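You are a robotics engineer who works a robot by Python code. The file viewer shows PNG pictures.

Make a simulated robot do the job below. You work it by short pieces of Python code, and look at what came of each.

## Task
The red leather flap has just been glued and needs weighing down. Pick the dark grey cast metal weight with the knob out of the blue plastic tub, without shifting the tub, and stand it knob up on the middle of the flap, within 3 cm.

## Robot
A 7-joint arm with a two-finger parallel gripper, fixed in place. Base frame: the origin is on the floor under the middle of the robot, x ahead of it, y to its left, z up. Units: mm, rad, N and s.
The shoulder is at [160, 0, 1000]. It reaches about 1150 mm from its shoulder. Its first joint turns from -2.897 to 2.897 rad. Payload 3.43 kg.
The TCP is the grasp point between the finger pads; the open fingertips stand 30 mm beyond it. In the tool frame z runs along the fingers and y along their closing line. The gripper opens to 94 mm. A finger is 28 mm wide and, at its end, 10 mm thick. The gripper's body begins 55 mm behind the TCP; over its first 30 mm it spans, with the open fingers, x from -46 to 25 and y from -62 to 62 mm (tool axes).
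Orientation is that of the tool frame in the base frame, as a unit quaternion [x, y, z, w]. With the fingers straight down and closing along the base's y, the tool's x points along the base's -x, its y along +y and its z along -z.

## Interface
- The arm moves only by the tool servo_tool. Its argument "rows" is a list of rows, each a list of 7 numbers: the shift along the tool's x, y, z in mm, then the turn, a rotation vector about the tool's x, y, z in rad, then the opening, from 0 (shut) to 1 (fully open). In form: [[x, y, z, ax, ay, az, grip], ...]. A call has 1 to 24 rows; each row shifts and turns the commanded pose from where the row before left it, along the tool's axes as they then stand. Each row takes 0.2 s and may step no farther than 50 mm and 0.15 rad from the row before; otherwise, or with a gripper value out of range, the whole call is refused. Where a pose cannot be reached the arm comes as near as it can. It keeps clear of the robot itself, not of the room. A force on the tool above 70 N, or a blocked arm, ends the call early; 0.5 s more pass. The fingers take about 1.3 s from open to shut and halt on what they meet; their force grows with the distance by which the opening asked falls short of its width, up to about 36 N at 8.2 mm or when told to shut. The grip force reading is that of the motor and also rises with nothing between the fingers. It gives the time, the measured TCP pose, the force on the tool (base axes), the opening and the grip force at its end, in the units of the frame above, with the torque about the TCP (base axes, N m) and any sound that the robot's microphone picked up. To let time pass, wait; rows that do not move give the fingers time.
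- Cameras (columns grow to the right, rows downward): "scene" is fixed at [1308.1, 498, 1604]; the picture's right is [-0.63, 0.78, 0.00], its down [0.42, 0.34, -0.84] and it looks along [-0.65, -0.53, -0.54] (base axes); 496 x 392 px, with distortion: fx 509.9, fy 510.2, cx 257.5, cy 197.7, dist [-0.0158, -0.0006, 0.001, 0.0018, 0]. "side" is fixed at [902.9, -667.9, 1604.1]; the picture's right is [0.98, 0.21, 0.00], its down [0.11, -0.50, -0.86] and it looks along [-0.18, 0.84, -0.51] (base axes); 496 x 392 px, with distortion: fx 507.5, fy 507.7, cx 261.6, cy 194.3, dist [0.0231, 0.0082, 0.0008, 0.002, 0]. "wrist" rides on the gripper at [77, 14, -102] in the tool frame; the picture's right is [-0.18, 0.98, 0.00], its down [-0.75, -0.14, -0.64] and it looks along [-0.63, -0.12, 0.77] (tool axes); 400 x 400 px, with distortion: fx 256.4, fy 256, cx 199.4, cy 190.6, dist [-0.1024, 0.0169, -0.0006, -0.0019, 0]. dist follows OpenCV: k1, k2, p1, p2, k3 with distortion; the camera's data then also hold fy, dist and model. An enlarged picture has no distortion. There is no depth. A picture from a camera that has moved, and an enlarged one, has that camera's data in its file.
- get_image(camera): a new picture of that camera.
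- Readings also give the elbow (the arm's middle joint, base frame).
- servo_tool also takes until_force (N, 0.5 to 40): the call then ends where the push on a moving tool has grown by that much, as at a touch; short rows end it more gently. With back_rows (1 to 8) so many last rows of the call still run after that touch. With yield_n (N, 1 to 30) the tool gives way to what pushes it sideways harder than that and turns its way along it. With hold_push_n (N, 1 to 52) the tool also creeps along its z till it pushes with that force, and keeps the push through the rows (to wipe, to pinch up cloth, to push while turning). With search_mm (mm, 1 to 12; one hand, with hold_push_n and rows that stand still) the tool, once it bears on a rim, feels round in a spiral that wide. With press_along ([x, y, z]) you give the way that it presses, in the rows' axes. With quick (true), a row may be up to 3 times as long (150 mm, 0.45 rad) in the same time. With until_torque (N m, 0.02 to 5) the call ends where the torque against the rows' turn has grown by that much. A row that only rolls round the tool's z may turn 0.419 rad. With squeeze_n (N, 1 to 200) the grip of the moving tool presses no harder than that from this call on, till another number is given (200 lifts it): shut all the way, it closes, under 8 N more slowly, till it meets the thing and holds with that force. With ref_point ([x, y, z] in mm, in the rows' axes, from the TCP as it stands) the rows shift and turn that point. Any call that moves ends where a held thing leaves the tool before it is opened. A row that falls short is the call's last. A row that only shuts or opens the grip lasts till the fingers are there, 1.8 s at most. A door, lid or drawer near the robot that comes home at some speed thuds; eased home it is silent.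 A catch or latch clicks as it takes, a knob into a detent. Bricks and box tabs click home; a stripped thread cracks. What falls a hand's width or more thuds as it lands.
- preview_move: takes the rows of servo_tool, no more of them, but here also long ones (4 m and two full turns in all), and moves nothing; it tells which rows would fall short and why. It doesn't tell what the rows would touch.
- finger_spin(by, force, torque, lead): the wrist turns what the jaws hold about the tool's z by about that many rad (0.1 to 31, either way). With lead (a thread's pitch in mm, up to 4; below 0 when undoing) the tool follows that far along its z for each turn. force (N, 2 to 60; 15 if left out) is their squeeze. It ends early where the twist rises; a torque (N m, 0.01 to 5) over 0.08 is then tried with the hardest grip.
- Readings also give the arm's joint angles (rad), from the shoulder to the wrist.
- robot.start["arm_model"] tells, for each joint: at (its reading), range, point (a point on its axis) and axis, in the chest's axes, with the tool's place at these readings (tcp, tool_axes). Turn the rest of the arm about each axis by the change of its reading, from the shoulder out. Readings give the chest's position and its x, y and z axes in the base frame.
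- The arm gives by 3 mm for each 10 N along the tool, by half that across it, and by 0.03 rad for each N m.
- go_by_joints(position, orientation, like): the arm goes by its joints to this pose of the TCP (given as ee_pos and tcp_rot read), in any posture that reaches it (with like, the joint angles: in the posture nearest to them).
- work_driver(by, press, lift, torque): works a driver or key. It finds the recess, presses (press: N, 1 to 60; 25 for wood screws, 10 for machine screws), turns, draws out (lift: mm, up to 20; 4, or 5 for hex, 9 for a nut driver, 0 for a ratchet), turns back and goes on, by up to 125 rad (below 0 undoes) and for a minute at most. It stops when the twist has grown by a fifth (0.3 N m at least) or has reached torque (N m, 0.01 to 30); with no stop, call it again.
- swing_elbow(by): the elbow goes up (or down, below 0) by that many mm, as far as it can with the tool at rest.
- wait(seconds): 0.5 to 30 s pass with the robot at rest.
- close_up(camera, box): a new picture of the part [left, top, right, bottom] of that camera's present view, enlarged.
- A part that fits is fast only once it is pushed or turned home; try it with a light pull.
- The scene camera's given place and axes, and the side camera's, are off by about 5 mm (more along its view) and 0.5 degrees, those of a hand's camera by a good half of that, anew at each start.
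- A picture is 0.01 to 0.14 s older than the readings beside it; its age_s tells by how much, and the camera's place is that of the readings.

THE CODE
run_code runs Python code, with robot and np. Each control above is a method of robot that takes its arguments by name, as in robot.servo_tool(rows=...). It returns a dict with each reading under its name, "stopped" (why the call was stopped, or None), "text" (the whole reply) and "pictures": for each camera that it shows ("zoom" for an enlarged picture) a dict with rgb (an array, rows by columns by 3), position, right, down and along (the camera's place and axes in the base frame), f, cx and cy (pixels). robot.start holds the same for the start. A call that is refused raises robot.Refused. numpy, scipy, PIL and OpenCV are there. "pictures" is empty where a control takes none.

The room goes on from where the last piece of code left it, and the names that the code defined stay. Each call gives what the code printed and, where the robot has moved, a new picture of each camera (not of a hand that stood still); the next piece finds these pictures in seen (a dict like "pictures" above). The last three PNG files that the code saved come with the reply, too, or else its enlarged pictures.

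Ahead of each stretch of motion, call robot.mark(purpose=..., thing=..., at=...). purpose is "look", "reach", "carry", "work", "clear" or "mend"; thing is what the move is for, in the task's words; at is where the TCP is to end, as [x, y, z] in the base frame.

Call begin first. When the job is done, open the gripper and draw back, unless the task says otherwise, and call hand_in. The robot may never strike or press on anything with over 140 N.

Request:
begin()

```text
The code runs in /workdir/runs/start0.
time_s: 0.0
ee_pos: [522.1, -164.0, 1275.8]
tcp_rot: [0.0, 1.0, -0.001, 0.0]
force: [0.5, 0.1, 0.3]
torque: [-0.01, 0.01, -0.02]
grip_width: 93.9
grasp_force: 0.1
joint angles: [0.36, -0.176, -0.056, 1.878, -0.01, 1.44, -0.414]
elbow: [117.8, 15.5, 1497.2]
chest position: [160.3, 0.9, 999.0]
chest axes: [[1.0, 0.0004, -0.0004], [-0.0004, 1.0, 0.0], [0.0004, 0.0, 1.0]]
at 0 s; pictures: scene, wrist, side
```

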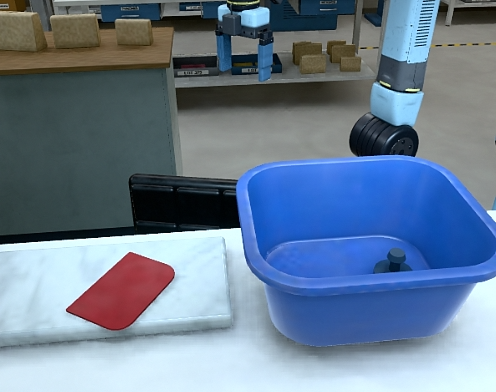

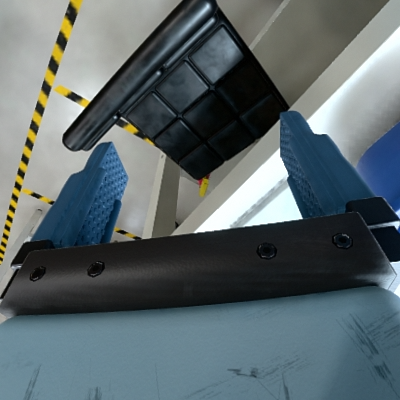

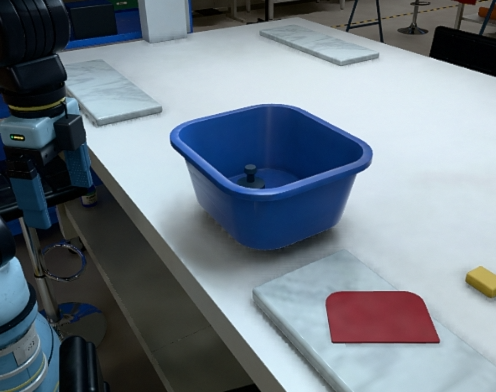

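```python
from PIL import Image
print(robot.start.keys())
print(robot.start['arm_model'])
for k,v in robot.start['pictures'].items():
    print(k,{a:b for a,b in v.items() if a!='rgb'})
z1=robot.close_up(camera='scene',box=[350,220,440,292])
z2=robot.close_up(camera='side',box=[205,140,295,212])
print(z1['text'])
print({a:b for a,b in z1['pictures']['zoom'].items() if a!='rgb'}, z1['pictures']['zoom']['rgb'].shape)
```

```text
dict_keys(['stopped', 'text', 'time_s', 'ee_pos', 'tcp_rot', 'force', 'torque', 'grip_width', 'grasp_force', 'joint angles', 'elbow', 'chest position', 'chest axes', 'pictures', 'arm_model'])
{'at': [0.36006, -0.17663, -0.05585, 1.87763, -0.00977, 1.44025, -0.41399], 'range': [[-2.86234, 2.86234], [-1.46608, 2.05949], [-2.56563, 2.56563], [0.03491, 2.56563], [-2.86234, 2.86234], [-2.00713, 2.00713], [-3.00197, 3.00197]], 'point': [[-0.3, 0.0, -158.5], [-0.4, 0.0, 1.5], [-25.0, 9.2, 148.7], [-43.9, 13.7, 499.5], [89.4, -45.2, 523.6], [362.1, -164.9, 484.6], [362.2, -164.9, 414.6]], 'axis': [[0.0004, 0.0, -1.0], [0.3523, 0.9359, 0.0001], [-0.1648, 0.0619, 0.9844], [0.4031, 0.9151, 0.01], [0.9079, -0.3985, -0.1298], [0.4019, 0.9157, 0.0002], [0.0004, 0.0, -1.0]], 'slides': [False, False, False, False, False, False, False], 'tcp': [362.2, -164.9, 279.6], 'tool_axes': [[-1.0, -0.0004, -0.0004], [-0.0004, 1.0, 0.0], [0.0004, 0.0, -1.0]]}
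scene {'position': array([1308.1,  498. , 1604. ]), 'right': array([-0.6275,  0.7786,  0.    ]), 'down': array([ 0.4212,  0.3394, -0.8411]), 'along': array([-0.6549, -0.5278, -0.5409]), 'f': 509.9, 'cx': 257.5, 'cy': 197.7, 'fy': 510.2, 'dist': array([-0.0158, -0.0006,  0.001 ,  0.0018,  0.    ]), 'model': 'radial', 'age_s': 0.095}
wrist {'position': array([ 445.6, -150.6, 1378.3]), 'right': array([ 1.820e-01,  9.833e-01, -1.000e-04]), 'down': array([ 0.7537, -0.1393,  0.6423]), 'along': array([ 0.6316, -0.1171, -0.7664]), 'f': 256.4, 'cx': 199.4, 'cy': 190.6, 'fy': 256.0, 'dist': array([-0.1024,  0.0169, -0.0006, -0.0019,  0.    ]), 'model': 'radial', 'age_s': 0.047}
side {'position': array([ 902.9, -667.9, 1604.1]), 'right': array([0.9766, 0.215 , 0.    ]), 'down': array([ 0.1104, -0.5015, -0.8581]), 'along': array([-0.1845,  0.838 , -0.5135]), 'f': 507.5, 'cx': 261.6, 'cy': 194.3, 'fy': 507.7, 'dist': array([0.0231, 0.0082, 0.0008, 0.002 , 0.    ]), 'model': 'radial', 'age_s': 0.043}
5.39 times; it has an f, cx and cy of its own
{'position': array([1308.1,  498. , 1604. ]), 'right': array([-0.6275,  0.7786,  0.    ]), 'down': array([ 0.4212,  0.3394, -0.8411]), 'along': array([-0.6549, -0.5278, -0.5409]), 'f': 2748.7, 'cx': -493.2, 'cy': -120.0, 'age_s': 0.095} (388, 496, 3)
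at 0 s; pictures: 002_zoom.png, 003_zoom.png
```

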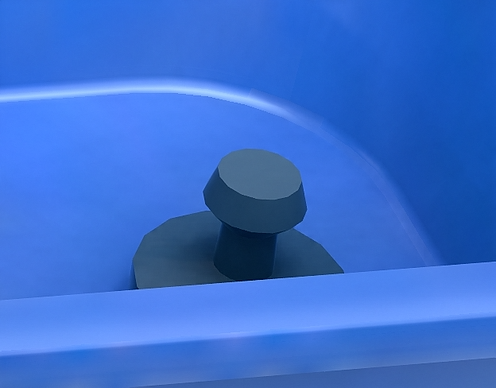

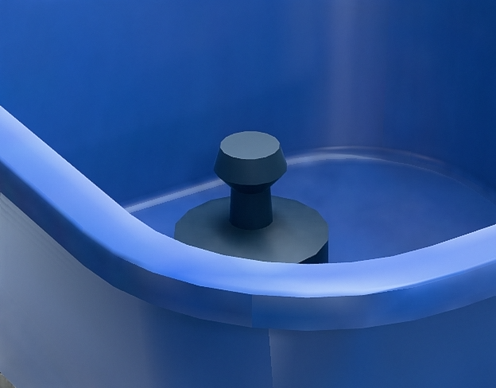

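```python
import cv2
def ray(p,u,v):
    fx=p['f'];fy=p.get('fy',fx)
    if 'dist' in p:
        K=np.array([[fx,0,p['cx']],[0,fy,p['cy']],[0,0,1]])
        x,y=cv2.undistortPoints(np.array([[[u,v]]],float),K,np.array(p['dist'],float))[0,0]
    else:
        x=(u-p['cx'])/fx;y=(v-p['cy'])/fy
    d=x*np.array(p['right'])+y*np.array(p['down'])+np.array(p['along'])
    return np.array(p['position'],float),d/np.linalg.norm(d)
def tri(*rs):
    A=np.zeros((3,3));b=np.zeros(3)
    for o,d in rs:
        M=np.eye(3)-np.outer(d,d);A+=M;b+=M@o
    x=np.linalg.solve(A,b)
    return x,[float(np.linalg.norm(np.cross(x-o,d))) for o,d in rs]
def atz(p,u,v,z):
    o,d=ray(p,u,v);return o+d*(z-o[2])/d[2]
def proj(p,X):
    r=np.array(X,float)-p['position']
    c=np.array([r@p['right'],r@p['down'],r@p['along']])
    fx=p['f'];fy=p.get('fy',fx)
    K=np.array([[fx,0,p['cx']],[0,fy,p['cy']],[0,0,1]])
    return cv2.projectPoints(c[None],np.zeros(3),np.zeros(3),K,np.array(p.get('dist',np.zeros(5)),float))[0][0,0]
P1=z1['pictures']['zoom'];P2=z2['pictures']['zoom']
print('knob top',tri(ray(P1,259.5,174),ray(P2,250,145)))
print('neck base',tri(ray(P1,244,262),ray(P2,251,218)))
z3=robot.close_up(camera='scene',box=[50,235,190,345]);P3=z3['pictures']['zoom']
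z4=robot.close_up(camera='side',box=[310,265,450,375]);P4=z4['pictures']['zoom']
```

```text
knob top (array([ 671.98959928,  272.18708043, 1092.37814427]), [1.4066164536418406, 1.4066164536418913])
neck base (array([ 671.98703953,  272.58386792, 1058.67576214]), [1.4743064395477685, 1.4743064395477028])
at 0 s; pictures: 004_zoom.png, 005_zoom.png
```

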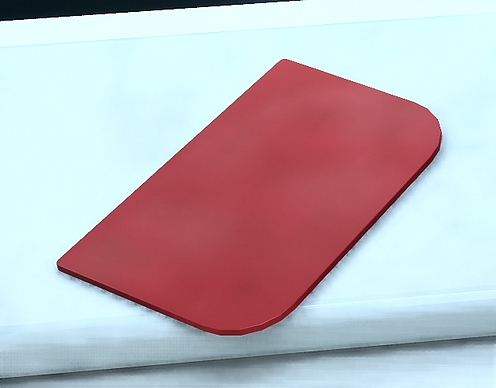

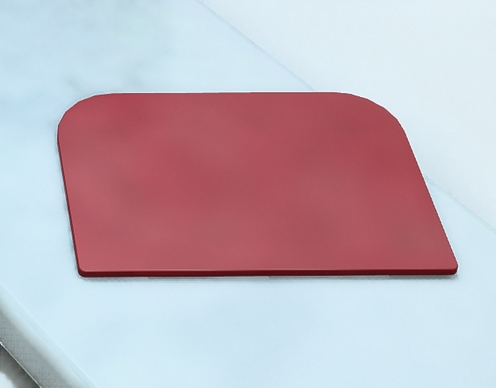

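```python
z5=robot.close_up(camera='scene',box=[226,140,496,355]);P5=z5['pictures']['zoom']
z6=robot.close_up(camera='side',box=[160,85,385,263]);P6=z6['pictures']['zoom']
```

```text
at 0 s; pictures: 006_zoom.png, 007_zoom.png
```

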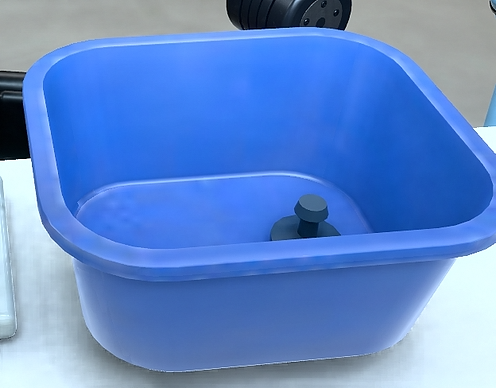

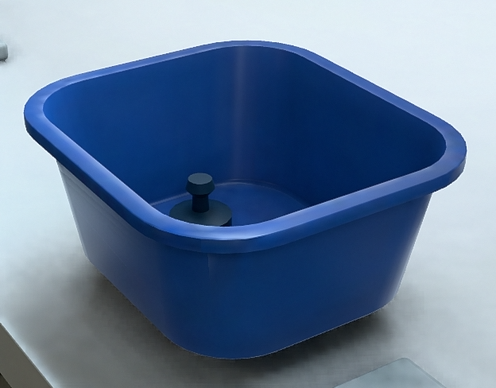

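```python
A,e=tri(ray(P3,284,58),ray(P4,78,271));print(A,e)
B,e=tri(ray(P3,55,265),ray(P4,459,268));print(B,e)
zf=(A[2]+B[2])/2
for nm,P,pts in [('scene',P3,[(284,58),(55,265),(200,327),(240,330),(280,315),(305,293),(430,155),(441,135),(430,110),(405,98)]),('side',P4,[(78,271),(459,268),(405,130),(385,106),(340,92),(110,93),(75,103),(57,130)])]:
    print(nm);print(np.round([atz(P,u,v,zf) for u,v in pts],1))
# rim
in5=[(43,85),(55,62),(90,48),(200,41),(310,35),(350,39),(385,54),(440,110),(485,165),(493,195),(475,217),(430,229),(300,239),(170,249),(120,243),(80,222),(62,195),(52,140)]
in6=[(43,108),(55,91),(85,79),(150,63),(220,47),(255,45),(295,54),(360,85),(425,119),(446,145),(435,166),(400,180),(320,203),(260,222),(215,227),(175,218),(145,200),(90,155),(55,127)]
import matplotlib;matplotlib.use('Agg');import matplotlib.pyplot as plt
fig,ax=plt.subplots(2,2,figsize=(11,11))
for a,z in zip(ax.flat,[1160,1175,1190,1205]):
    for P,pts in [(P5,in5),(P6,in6)]:
        q=np.array([atz(P,u,v,z) for u,v in pts]);a.plot(q[:,0],q[:,1],'o-')
    a.plot(672,272,'k*');a.set_title(z);a.set_aspect('equal');a.grid()
plt.savefig('rim.png',dpi=80)
```

```text
[ 892.21011814 -126.89087252 1031.44012394] [3.589074562768696, 3.5890745627690746]
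[1048.73117429  -90.10080971 1031.11244568] [4.152516028012057, 4.152516028011651]
scene
[[ 896.1 -126.9 1031.3]
 [1052.9  -90.9 1031.3]
 [1035.3  -11.5 1031.3]
 [1025.7    3.  1031.3]
 [1009.7    9.5 1031.3]
 [ 994.7    7.9 1031.3]
 [ 899.9  -15.3 1031.3]
 [ 886.8  -21.7 1031.3]
 [ 877.4  -39.4 1031.3]
 [ 878.9  -55.6 1031.3]]
side
[[ 889.  -124.6 1031.3]
 [1044.9  -88.6 1031.3]
 [1027.1   -7.1 1031.3]
 [1018.9    7.6 1031.3]
 [ 998.5   13.  1031.3]
 [ 892.7  -11.  1031.3]
 [ 877.3  -21.4 1031.3]
 [ 871.   -41.5 1031.3]]
Traceback (most recent call last):
  File "code4", line 10, in <module>
    import matplotlib;matplotlib.use('Agg');import matplotlib.pyplot as plt
    ^^^^^^^^^^^^^^^^^
ModuleNotFoundError: No module named 'matplotlib'
at 0 s; pictures: none, as the robot has not moved
```

```python
def plot(curves,fn=None,x0=550,y0=50,s=1.2,N=540,title=''):
    im=np.full((N,N,3),255,np.uint8)
    T=lambda p:(int((p[0]-x0)*s),int(N-(p[1]-y0)*s))
    for g in range(-200,1500,50):
        cv2.line(im,T((g,-500)),T((g,1500)),(220,220,220));cv2.line(im,T((-500,g)),T((1500,g)),(220,220,220))
        cv2.putText(im,str(g),(T((g,0))[0],N-4),0,0.35,(0,0,0));cv2.putText(im,str(g),(2,T((0,g))[1]),0,0.35,(0,0,0))
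    for q,c in curves:
        for i in range(len(q)):
            cv2.line(im,T(q[i]),T(q[(i+1)%len(q)]),c,1,cv2.LINE_AA);cv2.circle(im,T(q[i]),2,c,-1)
    cv2.putText(im,title,(60,20),0,0.6,(0,0,0))
    return im
ims=[]
for z in [1160,1170,1180,1190]:
    ims.append(plot([(np.array([atz(P5,u,v,z) for u,v in in5]),(255,0,0)),(np.array([atz(P6,u,v,z) for u,v in in6]),(0,0,255)),([(672,272)],(0,0,0))],title=str(z)))
Image.fromarray(np.vstack([np.hstack(ims[:2]),np.hstack(ims[2:])])).save('rim.png')
```

```text
at 0 s; pictures: rim.png
```

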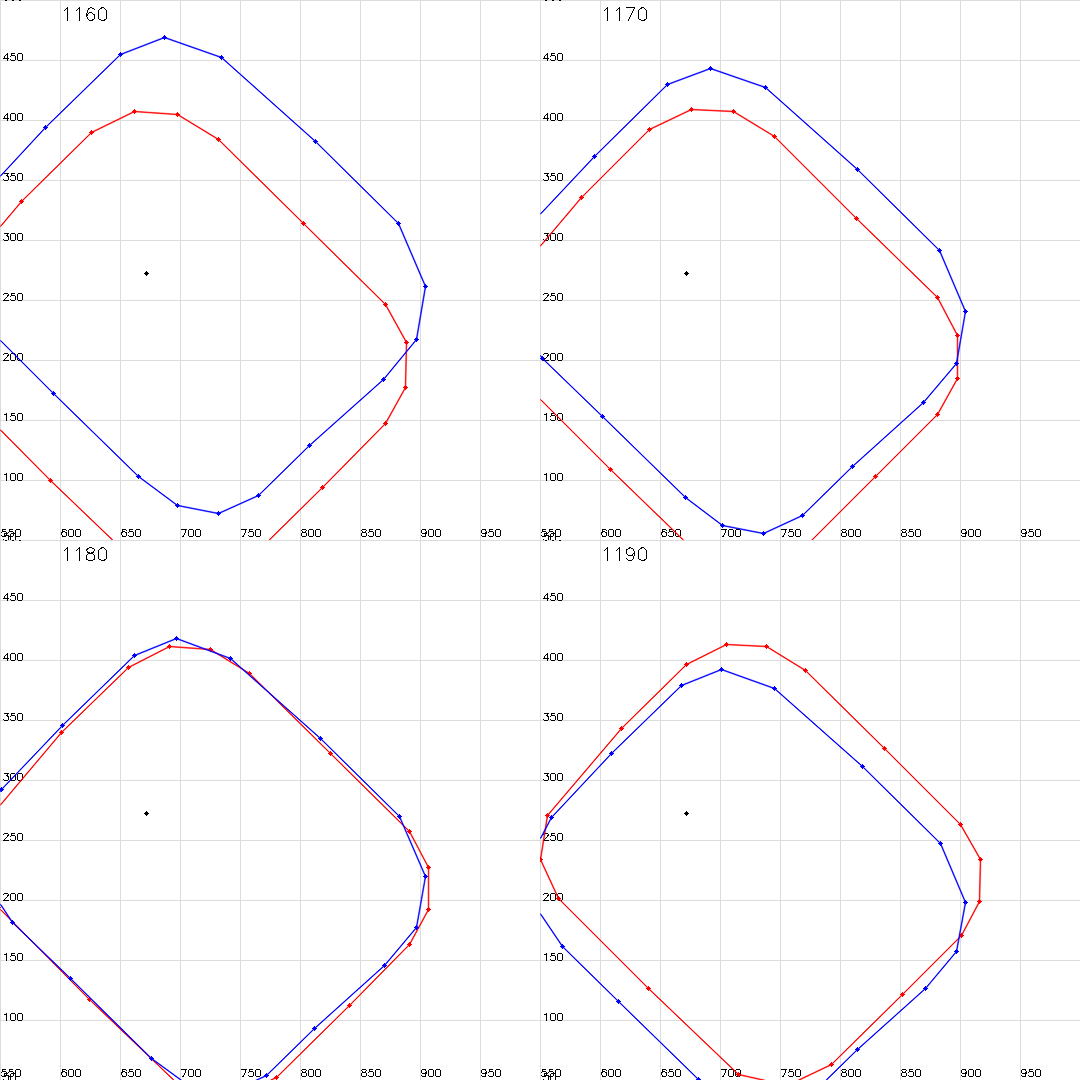

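```python
K0=np.array([672,272.3,1092.4])
for P in (P1,P2):
    d=(K0-P['position'])@P['along'];print('mm/px',d/P['f'])
    for z in [1092.4,1085,1080,1075,1070,1060,1055,1050,1030,1015]:
        print(z,np.round(proj(P,[672,272.3,z])-proj(P,K0)+({id(P1):(259.5,174),id(P2):(250,145)}[id(P)]),1))
print('slab corner bottom/top', tri(ray(robot.start['pictures']['scene'],224,238),ray(robot.start['pictures']['side'],252,290)))
z7=robot.close_up(camera='scene',box=[185,0,305,95])
z8=robot.close_up(camera='side',box=[0,60,230,242])
```

```text
mm/px 0.2955691017571943
1092.4 [259.5 174. ]
1085 [255.8 193.5]
1080 [253.3 206.6]
1075 [250.8 219.6]
1070 [248.4 232.5]
1060 [243.5 258.1]
1055 [241.1 270.8]
1050 [238.7 283.4]
1030 [229.3 332.9]
1015 [222.5 369.2]
mm/px 0.3995930406813114
1092.4 [250. 145.]
1085 [250.2 161.3]
1080 [250.3 172.3]
1075 [250.5 183.2]
1070 [250.6 194.1]
1060 [250.9 215.7]
1055 [251.  226.4]
1050 [251.1 237.1]
1030 [251.7 279.3]
1015 [252.1 310.5]
slab corner bottom/top (array([ 748.13517601,  -32.00686039, 1021.60082852]), [2.6236066998574037, 2.623606699857099])
at 0 s; pictures: 008_zoom.png, 009_zoom.png
```

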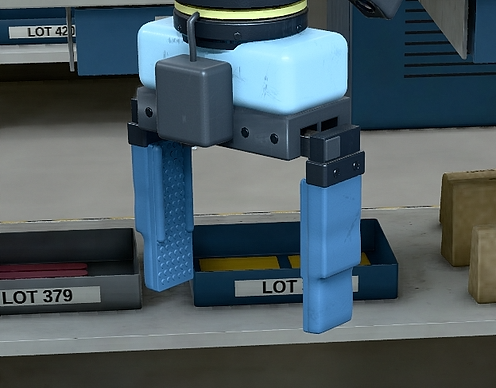

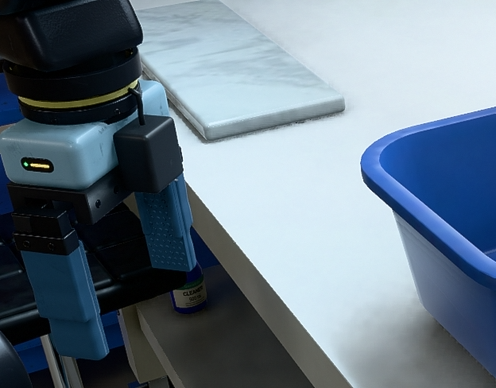

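```python
from scipy.spatial.transform import Rotation as Rot, Slerp
from scipy.interpolate import BSpline
R0=Rot.from_quat([0,1,0,0])
def Ryaw(deg): return Rot.from_euler('z',deg,degrees=True)*R0
def curve(ctrl,n,ease=True):
    c=np.array(ctrl,float);k=min(3,len(c)-1)
    t=np.r_[[0]*k,np.linspace(0,1,len(c)-k+1),[1]*k]
    pts=BSpline(t,c,k)(np.linspace(0,1,800))
    s=np.r_[0,np.cumsum(np.linalg.norm(np.diff(pts,axis=0),axis=1))]
    u=np.arange(1,n+1)/n
    if ease:u=0.25*u+0.75*(1-np.cos(np.pi*u))/2
    return np.stack([np.interp(u*s[-1],s,pts[:,i]) for i in range(3)],1),u
def mkrows(p,R,ps,Rs,gs):
    rows=[];p=np.array(p,float)
    for q,Q,g in zip(ps,Rs,gs):
        rows.append([*map(float,R.inv().apply(q-p)),*map(float,(R.inv()*Q).as_rotvec()),float(g)]);p=np.array(q,float);R=Q
    return rows
p=np.array(robot.start['ee_pos']);R=Rot.from_quat(robot.start['tcp_rot'])
Rg=Ryaw(46)
ps,u=curve([p,[590,40,1285],[660,240,1285],[672,272,1250],[672,272,1165]],18)
w=np.clip(u/0.8,0,1)
Rs=Slerp([0,1],Rot.concatenate([R,Rg]))(w)
rows=mkrows(p,R,ps,Rs,1-0.36*w)
print(np.round(ps));print(np.round([np.linalg.norm(r[:3]) for r in rows],1))
print(robot.preview_move(rows=rows+mkrows(ps[-1],Rg,[np.array(x,float) for x in ([672,272,1093],[672,272,1310],[958,-55,1300],[958,-55,1110])],[Rg]*4,[.64]*4))['text'])
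P7=z7['pictures']['zoom'];P8=z8['pictures']['zoom']
for P,fn in ((P7,'a.png'),(P8,'b.png')):
    im=P['rgb'].copy()
    for dx in(-14,14):
        for dy in(-57,-47,47,57):
            cv2.circle(im,tuple(np.round(proj(P,p+[dx,dy,-30])).astype(int).tolist()),2,(255,0,0),-1)
    Image.fromarray(im).save(fn)
```

```text
[[ 525. -154. 1276.]
 [ 531. -138. 1277.]
 [ 538. -117. 1278.]
 [ 547.  -91. 1279.]
 [ 557.  -60. 1280.]
 [ 569.  -25. 1281.]
 [ 581.   12. 1282.]
 [ 595.   51. 1283.]
 [ 608.   92. 1283.]
 [ 622.  132. 1282.]
 [ 636.  171. 1279.]
 [ 649.  208. 1275.]
 [ 661.  241. 1264.]
 [ 668.  262. 1241.]
 [ 671.  269. 1214.]
 [ 672.  271. 1192.]
 [ 672.  272. 1176.]
 [ 672.  272. 1165.]]
[10.6 16.6 22.4 27.7 32.4 36.4 39.5 41.6 42.6 42.6 41.6 39.5 36.2 31.9
 27.6 22.4 16.6 10.6]
would fall short: row 21 (row 21: joint 6 at its end (1 is at the shoulder); short by 5.0 mm and 0.0 rad; another posture of the arm reaches the last pose)
at 0 s; pictures: scene, wrist, side, a.png, b.png
```

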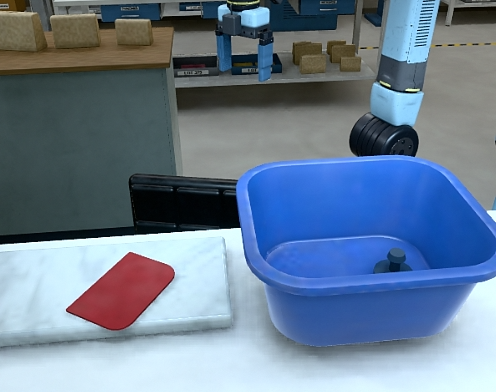

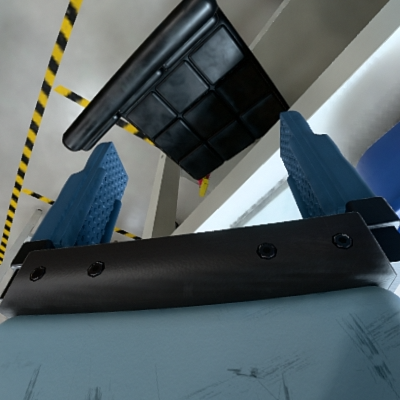

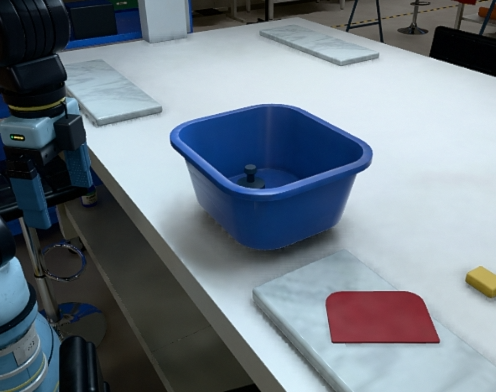

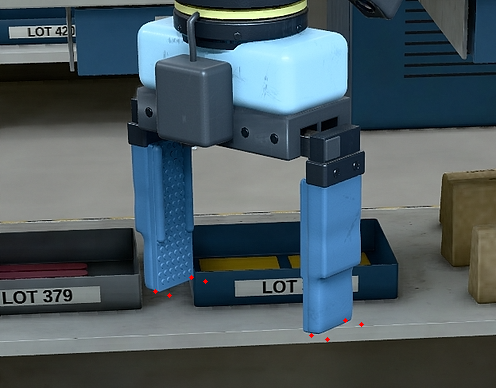

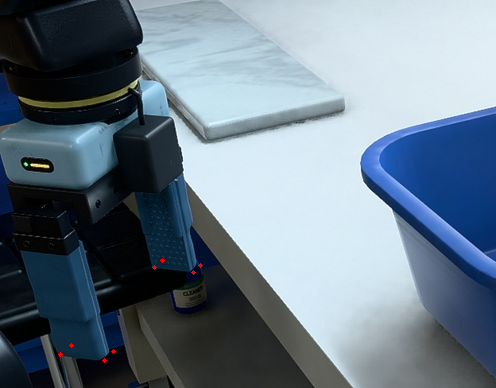

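```python
robot.mark(purpose='reach',thing='dark grey cast metal weight with the knob',at=[672,272,1093])
r=robot.servo_tool(rows=rows);print(r['text'])
cp=ps[-1].copy();cR=Rg
```

```text
time_s: 4.8
ee_pos: [671.2, 271.5, 1169.6]
tcp_rot: [-0.391, 0.92, 0.001, 0.002]
force: [0.2, 0.2, -0.1]
torque: [0.0, 0.01, 0.01]
grip_width: 60.0
grasp_force: 0.0
joint angles: [-0.143, 0.227, 0.414, 1.691, -0.094, 1.241, -0.225]
elbow: [306.4, 40.6, 1476.9]
joints allow a turn about the tool's z of: [3.316, -3.665]
chest position: [160.4, 0.9, 998.9]
chest axes: [[1.0, 0.0003, -0.0005], [-0.0003, 1.0, 0.0], [0.0005, 0.0, 1.0]]
at 5 s; pictures: scene, wrist, side
```

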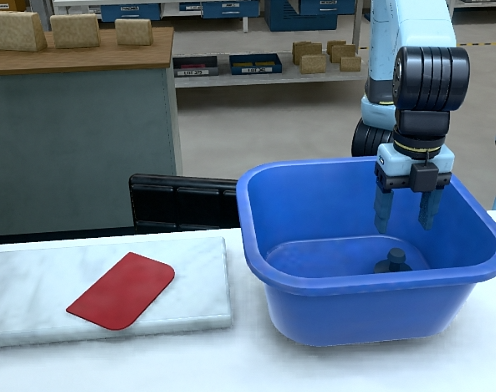

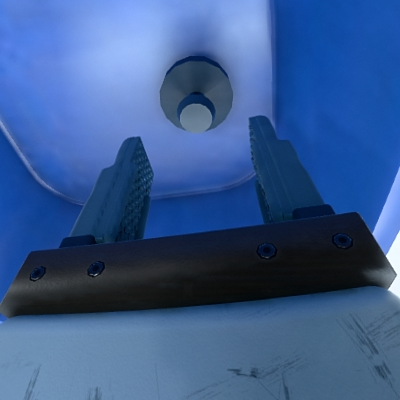

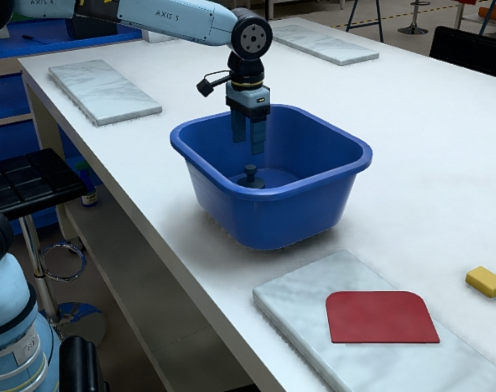

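```python
za=robot.close_up(camera='wrist',box=[115,35,285,205]);Pa=za['pictures']['zoom']
zb=robot.close_up(camera='scene',box=[345,185,465,280]);Pb=zb['pictures']['zoom']
zc=robot.close_up(camera='side',box=[195,105,305,192]);Pc=zc['pictures']['zoom']
pm=np.array(r['ee_pos']);Rm=Rot.from_quat(r['tcp_rot'])
print({a:b for a,b in Pa.items() if a!='rgb'}, pm+Rm.apply([77,14,-102]))
for P,fn in ((Pa,'a.png'),(Pb,'b.png'),(Pc,'c.png')):
    im=cv2.resize(P['rgb'],None,fx=2,fy=2,interpolation=cv2.INTER_CUBIC)
    for dx in(-14,14):
        for dy in(-40,-30,30,40):
            cv2.circle(im,tuple(np.round(2*proj(P,pm+Rm.apply([dx,dy,30]))).astype(int).tolist()),2,(255,0,0),-1)
    cv2.circle(im,tuple(np.round(2*proj(P,K0)).astype(int).tolist()),2,(255,255,0),-1)
    Image.fromarray(im).save(fn)
```

```text
{'position': array([ 607.3,  226.9, 1270. ]), 'right': array([-0.5777,  0.8162,  0.0009]), 'down': array([0.6235, 0.4406, 0.6459]), 'along': array([ 0.5268,  0.3737, -0.7634]), 'f': 573.9, 'cx': 197.5, 'cy': 367.1, 'age_s': 0.044} [ 607.38589273  225.4326359  1271.25902654]
at 5 s; pictures: a.png, b.png, c.png
```

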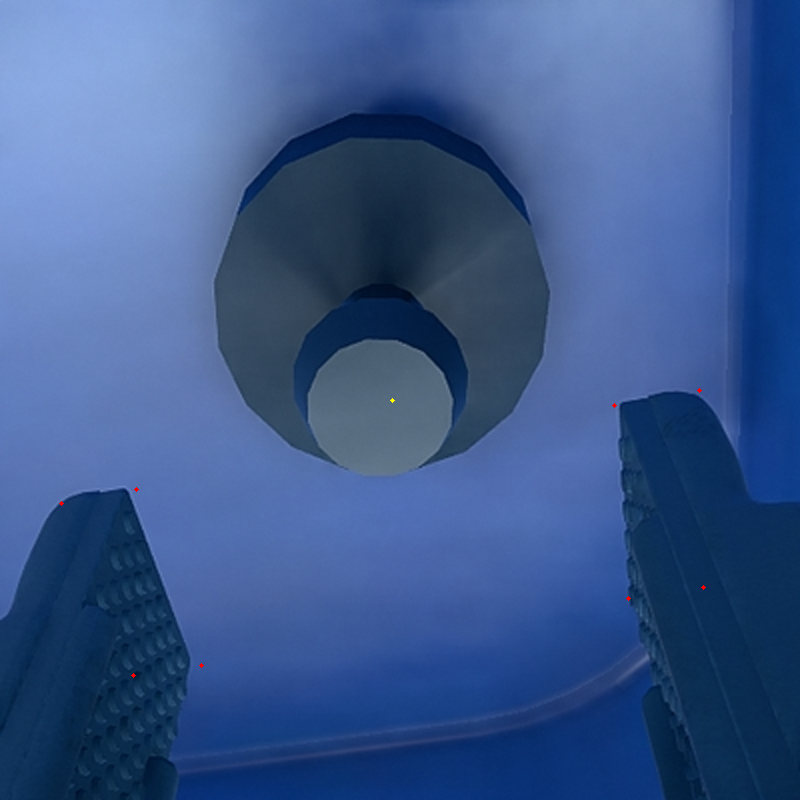

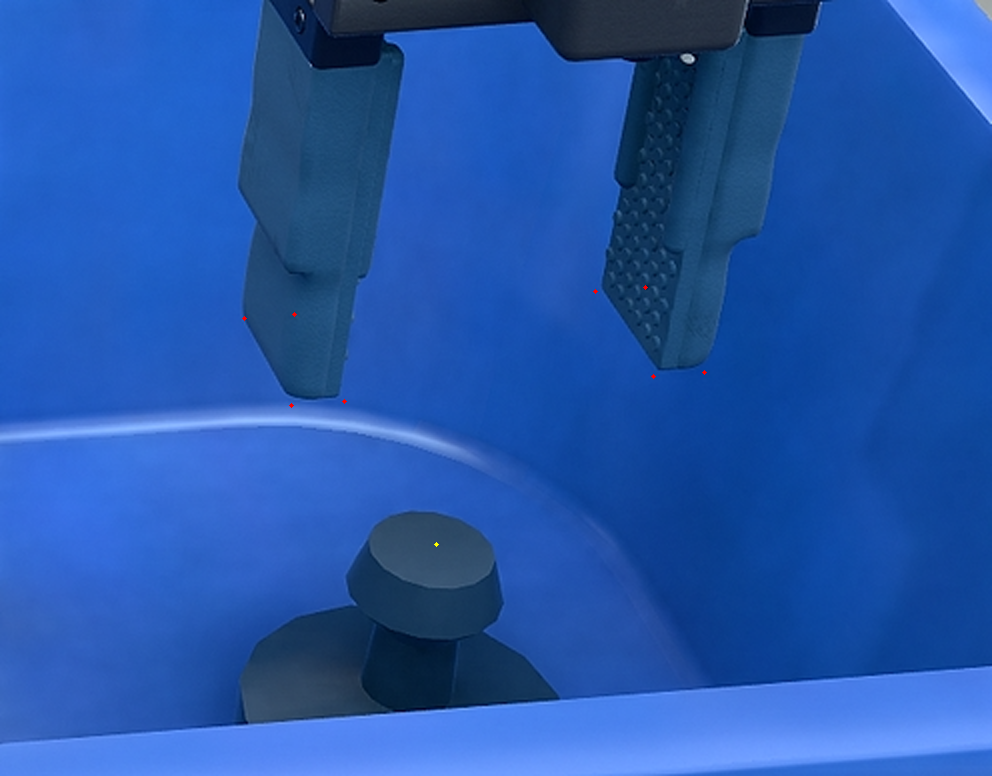

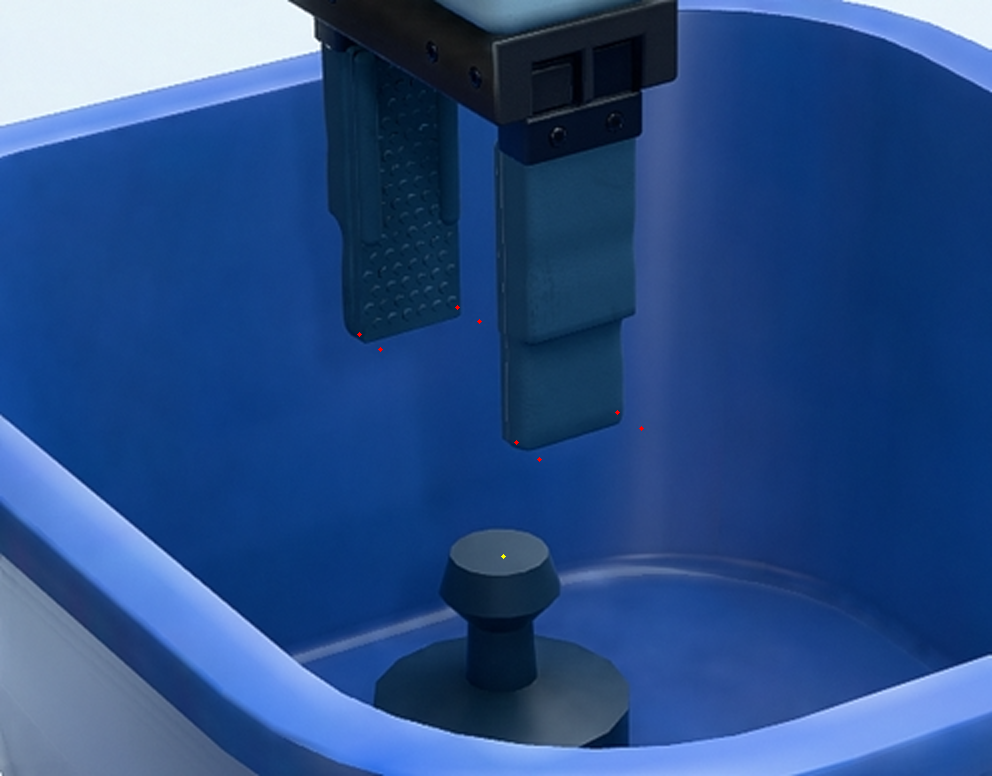

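```python
K1,e=tri(ray(Pa,192,204),ray(Pb,215.5,278),ray(Pc,257.5,279.5));print(K1,e)
print(atz(Pa,192,204,K1[2]))
# base geometry in the wrist picture
for z in (1056,1052,1048,1030,1025,1020,1015,1010,1005):
    c=np.array([proj(Pa,[K1[0]+31*np.cos(a),K1[1]+31*np.sin(a),z]) for a in np.linspace(0,6.28,80)])*2
    print(z,np.round(c.min(0)),np.round(c.max(0)))
print(robot.get_image(camera='wrist')['pictures']['wrist']['position'], r['pictures']['wrist']['position'] if r['pictures'] else None)
```

```text
[ 674.66314622  272.61471006 1091.36749816] [0.4453139951732369, 0.1411377334061176, 0.4317305222099054]
[ 674.29214567  272.29730038 1091.36749816]
1056 [220. 150.] [551. 479.]
1052 [222. 144.] [549. 470.]
1048 [225. 138.] [546. 461.]
1030 [235. 114.] [537. 424.]
1025 [237. 108.] [535. 414.]
1020 [240. 102.] [533. 405.]
1015 [242.  97.] [531. 395.]
1010 [244.  91.] [529. 386.]
1005 [247.  86.] [527. 378.]
[ 607.3  226.9 1270. ] None
at 5 s; pictures: none, as the robot has not moved
```

```python
W0=robot.start['pictures']['wrist']
def camR(W): return Rot.from_matrix(np.stack([W['right'],W['down'],W['along']],1))
Rs0=Rot.from_quat(robot.start['tcp_rot']);Rtc=Rs0.inv()*camR(W0);ptc=Rs0.inv().apply(W0['position']-np.array(robot.start['ee_pos']))
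def pose_now():
    W=robot.get_image(camera='wrist')['pictures']['wrist'];Rn=camR(W)*Rtc.inv()
    return W['position']-Rn.apply(ptc),Rn
pn,Rn=pose_now();print(pn,Rn.as_quat())
G=np.array([674.4,272.4,1093])
ps,u=curve([pn,[G[0],G[1],1135],G],6)
rows=mkrows(pn,Rg,ps,[Rg]*6,0.64-0.14*u)
robot.mark(purpose='reach',thing='dark grey cast metal weight with the knob',at=G.tolist())
r=robot.servo_tool(rows=rows);print(r['text'])
if r['stopped'] is None and np.linalg.norm(r['force'])<3 and np.linalg.norm(np.array(r['ee_pos'])-G)<4:
    r=robot.servo_tool(rows=[[0,0,0,0,0,0,0]]);print(r['text'])
zb=robot.close_up(camera='scene',box=[335,205,455,300])
zc=robot.close_up(camera='side',box=[195,115,305,202])
```

```text
[ 670.58361734  272.7409961  1167.86358704] [-3.88926463e-01  9.21265277e-01  1.08670970e-04  2.54617436e-03]
time_s: 6.3
ee_pos: [677.6, 271.4, 1095.1]
tcp_rot: [-0.39, 0.921, 0.0, -0.001]
force: [-0.3, -0.1, -0.7]
torque: [-0.01, -0.02, 0.02]
grip_width: 48.1
grasp_force: 0.0
joint angles: [-0.152, 0.284, 0.401, 1.791, -0.122, 1.091, -0.206]
elbow: [334.8, 43.6, 1468.6]
joints allow a turn about the tool's z of: [3.316, -3.665]
chest position: [160.5, 0.9, 998.9]
chest axes: [[1.0, 0.0002, -0.0006], [-0.0002, 1.0, 0.0], [0.0006, 0.0, 1.0]]
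time_s: 7.3
ee_pos: [677.9, 271.3, 1094.8]
tcp_rot: [-0.39, 0.921, 0.0, -0.001]
force: [-1.6, 0.6, 0.3]
mean force: [-0.57, 0.31, 0.46]
torque: [0.0, -0.01, -0.02]
grip_width: 28.8
grasp_force: 35.6
joint angles: [-0.152, 0.286, 0.401, 1.789, -0.12, 1.093, -0.206]
elbow: [335.4, 42.3, 1467.2]
joints allow a turn about the tool's z of: [3.316, -3.665]
chest position: [160.4, 0.9, 999.0]
chest axes: [[1.0, 0.0002, -0.0005], [-0.0002, 1.0, 0.0], [0.0005, 0.0, 1.0]]
at 7 s; pictures: scene, wrist, side, 021_zoom.png, 022_zoom.png
```

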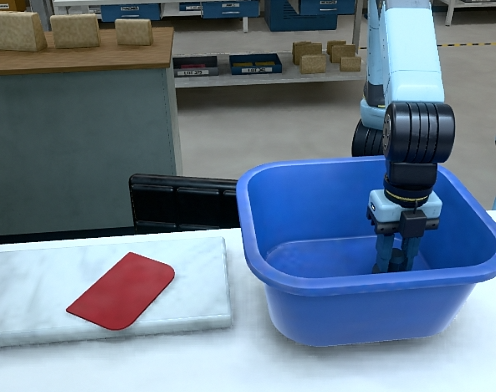

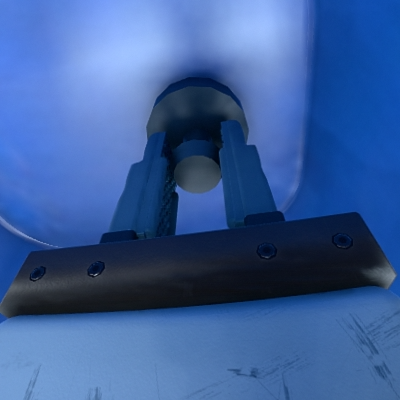

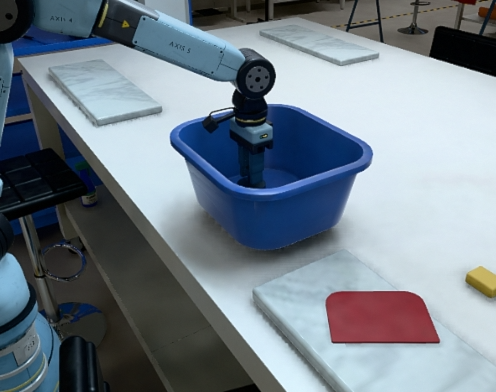

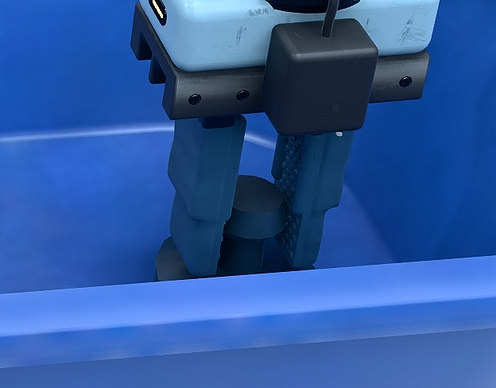

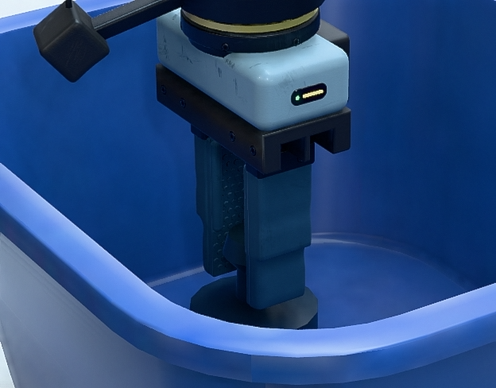

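```python
pn=np.array(r['ee_pos'])
F=np.array([960,-55,1031.])
ps,u=curve([pn,[pn[0],pn[1],1220],[695,252,1320],[850,72,1325],[955,-49,1280],[F[0],F[1],1210],[F[0],F[1],1150]],24)
rows=mkrows(pn,Rg,ps,[Rg]*24,[0]*24)
print(np.round(ps));print(np.round([np.linalg.norm(q[:3]) for q in rows],1))
print(robot.preview_move(rows=rows)['text'])
```

```text
[[ 678.  271. 1104.]
 [ 678.  271. 1118.]
 [ 678.  271. 1137.]
 [ 679.  270. 1159.]
 [ 680.  269. 1186.]
 [ 683.  265. 1215.]
 [ 689.  258. 1247.]
 [ 701.  244. 1278.]
 [ 721.  221. 1300.]
 [ 746.  193. 1312.]
 [ 773.  162. 1318.]
 [ 800.  130. 1320.]
 [ 827.   99. 1319.]
 [ 854.   68. 1315.]
 [ 879.   38. 1308.]
 [ 903.   10. 1298.]
 [ 925.  -14. 1284.]
 [ 942.  -35. 1265.]
 [ 953.  -47. 1240.]
 [ 958.  -52. 1214.]
 [ 959.  -54. 1192.]
 [ 960.  -55. 1174.]
 [ 960.  -55. 1160.]
 [ 960.  -55. 1150.]]
[ 9.6 14.  18.4 22.5 26.4 30.  33.1 35.7 37.9 39.8 41.  41.6 41.6 41.
 39.9 38.1 35.8 33.  29.8 26.4 22.5 18.4 14.   9.6]
every row is in reach
at 7 s; pictures: scene, wrist, side
```

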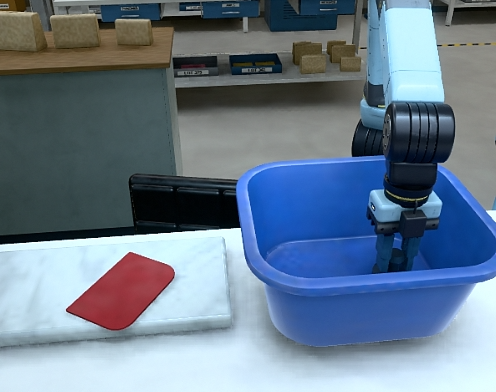

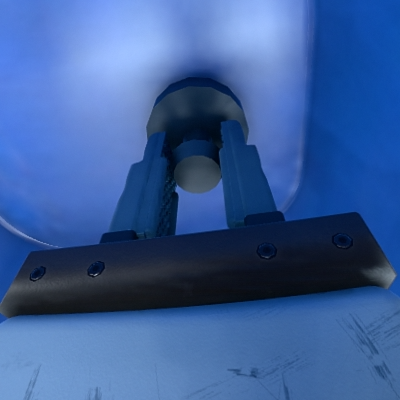

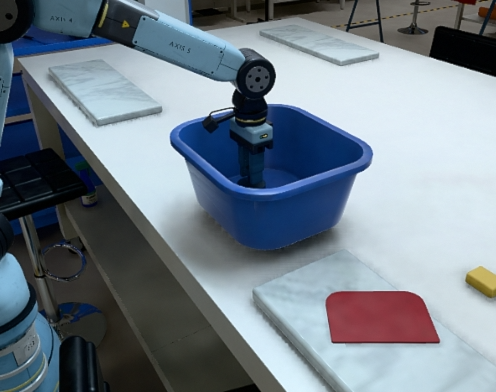

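```python
robot.mark(purpose='carry',thing='dark grey cast metal weight with the knob, to the middle of the red leather flap',at=[960,-55,1098])
r=robot.servo_tool(rows=rows);print(r['text'])
zb=robot.close_up(camera='scene',box=[20,190,215,345]);Pb=zb['pictures']['zoom']
zc=robot.close_up(camera='side',box=[300,215,480,357]);Pc=zc['pictures']['zoom']
```

```text
time_s: 13.3
ee_pos: [959.9, -55.9, 1145.6]
tcp_rot: [-0.39, 0.921, 0.0, -0.001]
force: [0.2, -0.1, -6.2]
torque: [-0.01, -0.04, 0.0]
grip_width: 28.8
grasp_force: 35.9
joint angles: [0.199, 0.721, 0.279, 0.949, -0.182, 1.494, -0.775]
elbow: [514.4, -58.3, 1347.6]
joints allow a turn about the tool's z of: [4.189, -2.443]
chest position: [160.8, 0.8, 998.9]
chest axes: [[1.0, 0.0, -0.0009], [0.0, 1.0, 0.0], [0.0009, 0.0, 1.0]]
at 13 s; pictures: scene, wrist, side, 027_zoom.png, 028_zoom.png
```

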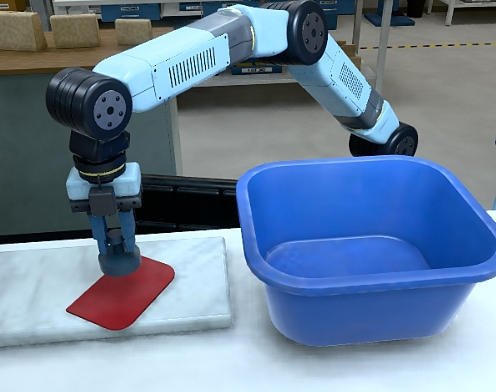

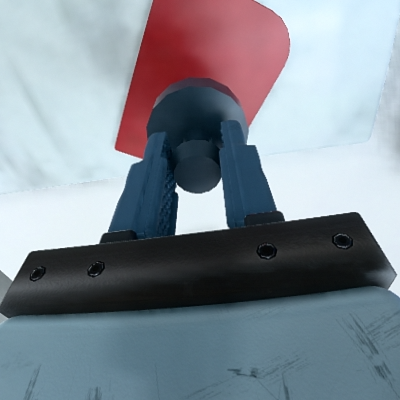

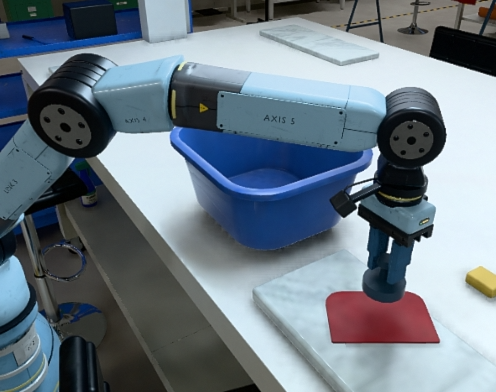

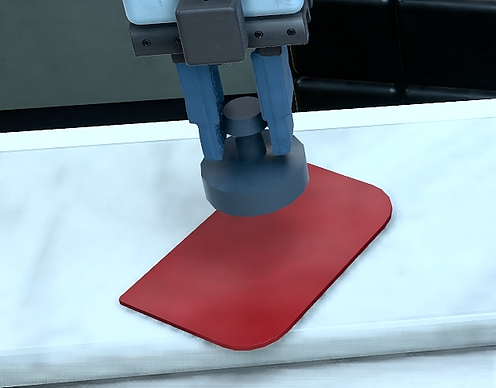

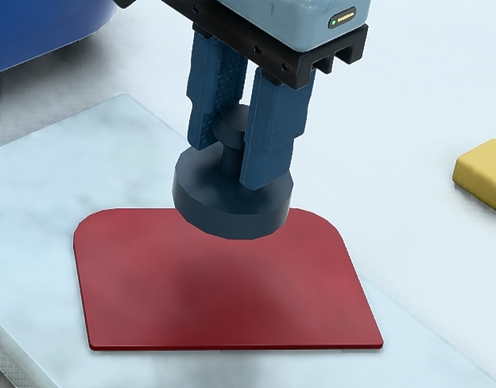

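```python
# centre of the weight's underside: front edge minus the ellipse's half height
for P,(u0,vb) in ((Pb,(256,216)),(Pc,(232,240))):
    for z in (1085,1080,1075):
        c=np.array([proj(P,[958+31.5*np.cos(a),-57+31.5*np.sin(a),z]) for a in np.linspace(0,6.28,80)])
        print(z,np.round(c.min(0),1),np.round(c.max(0),1))
print(tri(ray(Pb,256,179),ray(Pc,232,201)))
print('flap mid by each cam',tri(ray(Pb,*proj(Pb,[962.3,-56,1031.3])),ray(Pc,*proj(Pc,[954.7,-53,1031.3]))))
print(atz(seen['wrist'],114,149,1031))
```

```text
1085 [211.3 147.6] [313.4 212. ]
1080 [212.6 153.6] [314.3 218.2]
1075 [213.9 159.5] [315.3 224.3]
1085 [175.9 169.2] [292.4 246.3]
1080 [175. 176.] [291.1 253.3]
1075 [174.  182.7] [289.7 260.2]
(array([ 959.29140513,  -57.41258179, 1087.44534207]), [2.8837898703660567, 2.883789870366345])
flap mid by each cam (array([ 958.19501524,  -55.53933592, 1031.50351961]), [3.942627398713095, 3.9426273987131415])
[1049.20656965  -94.90632059 1031.        ]
at 13 s; pictures: none, as the robot has not moved
```

```python
robot.mark(purpose='carry',thing='dark grey cast metal weight with the knob, onto the middle of the red leather flap',at=[959,-55,1089])
pn=np.array(r['ee_pos'])
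dz=np.cumsum([12,12,12,10,4,3,2,2,2,2,2,2,2])
ps=[pn+np.array([-1*min(1,d/46),1.5*min(1,d/46),-d]) for d in dz]
r=robot.servo_tool(rows=mkrows(pn,Rg,ps,[Rg]*len(ps),[0]*len(ps)),until_force=5);print(r['text'])
zb=robot.close_up(camera='scene',box=[50,225,200,345])
zc=robot.close_up(camera='side',box=[310,245,450,355])
```

```text
time_s: 16.7
ee_pos: [957.6, -53.7, 1092.5]
tcp_rot: [-0.39, 0.921, 0.0, -0.001]
force: [1.1, 0.6, -2.6]
torque: [0.04, -0.01, -0.02]
grip_width: 28.8
grasp_force: 36.0
joint angles: [0.208, 0.724, 0.274, 1.068, -0.182, 1.374, -0.766]
elbow: [513.7, -66.9, 1346.7]
joints allow a turn about the tool's z of: [4.189, -2.443]
chest position: [160.8, 0.8, 998.9]
chest axes: [[1.0, 0.0, -0.0009], [0.0, 1.0, 0.0], [0.0009, 0.0, 1.0]]
stopped in row 9: the force on the tool changed by as much as was asked; the commanded pose now lies on the row's line, as far along as the tool got
at 17 s; pictures: scene, wrist, side, 031_zoom.png, 032_zoom.png
```

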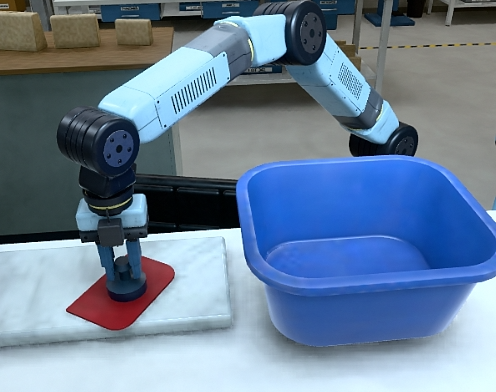

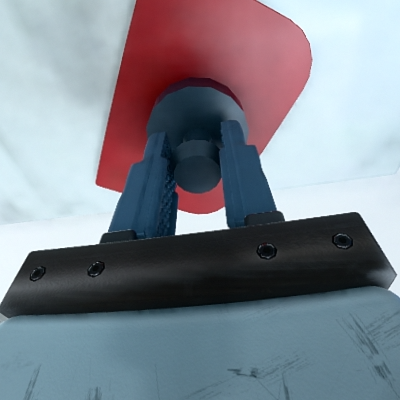

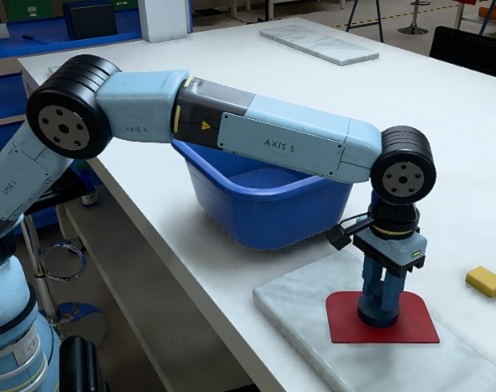

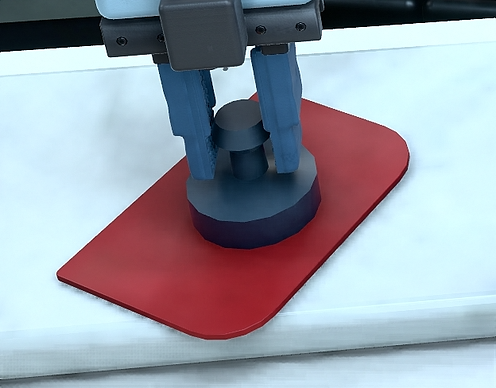

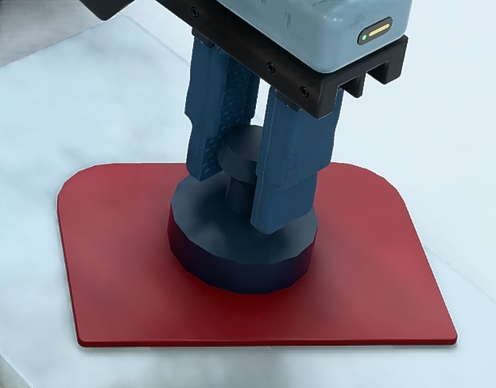

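```python
pn=np.array(r['ee_pos']);E=pn+[-25,0,145]
robot.mark(purpose='clear',thing='dark grey cast metal weight with the knob',at=E.tolist())
ps,u=curve([pn,pn+[0,0,50],pn+[0,0,100],E],7)
rows=[[0,0,0,0,0,0,0.65]]+mkrows(pn,Rg,ps,[Rg]*7,np.clip(0.65+0.1*np.arange(1,8),0,1))
r=robot.servo_tool(rows=rows);print(r['text'])
za=robot.close_up(camera='scene',box=[50,235,190,345]);Pa=za['pictures']['zoom']
zb=robot.close_up(camera='side',box=[310,265,450,375]);Pb=zb['pictures']['zoom']
zc=robot.close_up(camera='scene',box=[226,140,496,355]);Pc=zc['pictures']['zoom']
Image.fromarray(np.vstack([np.hstack([P3['rgb'],Pa['rgb']]),np.hstack([P4['rgb'],Pb['rgb']])])).save('a.png')
Image.fromarray(np.hstack([Pc['rgb'],np.clip(3*cv2.absdiff(Pc['rgb'],P5['rgb']).astype(int),0,255).astype(np.uint8)])).save('b.png')
```

```text
time_s: 19.6
ee_pos: [930.1, -54.0, 1238.0]
tcp_rot: [-0.39, 0.921, 0.003, -0.003]
force: [0.7, -0.1, 0.4]
torque: [-0.01, -0.02, 0.03]
grip_width: 93.7
grasp_force: 0.1
joint angles: [0.192, 0.658, 0.276, 0.853, -0.164, 1.653, -0.787]
elbow: [492.8, -50.1, 1368.0]
joints allow a turn about the tool's z of: [4.014, -2.443]
chest position: [160.7, 0.8, 998.9]
chest axes: [[1.0, 0.0, -0.0008], [0.0, 1.0, 0.0], [0.0008, 0.0, 1.0]]
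at 20 s; pictures: scene, wrist, side, a.png, b.png
```

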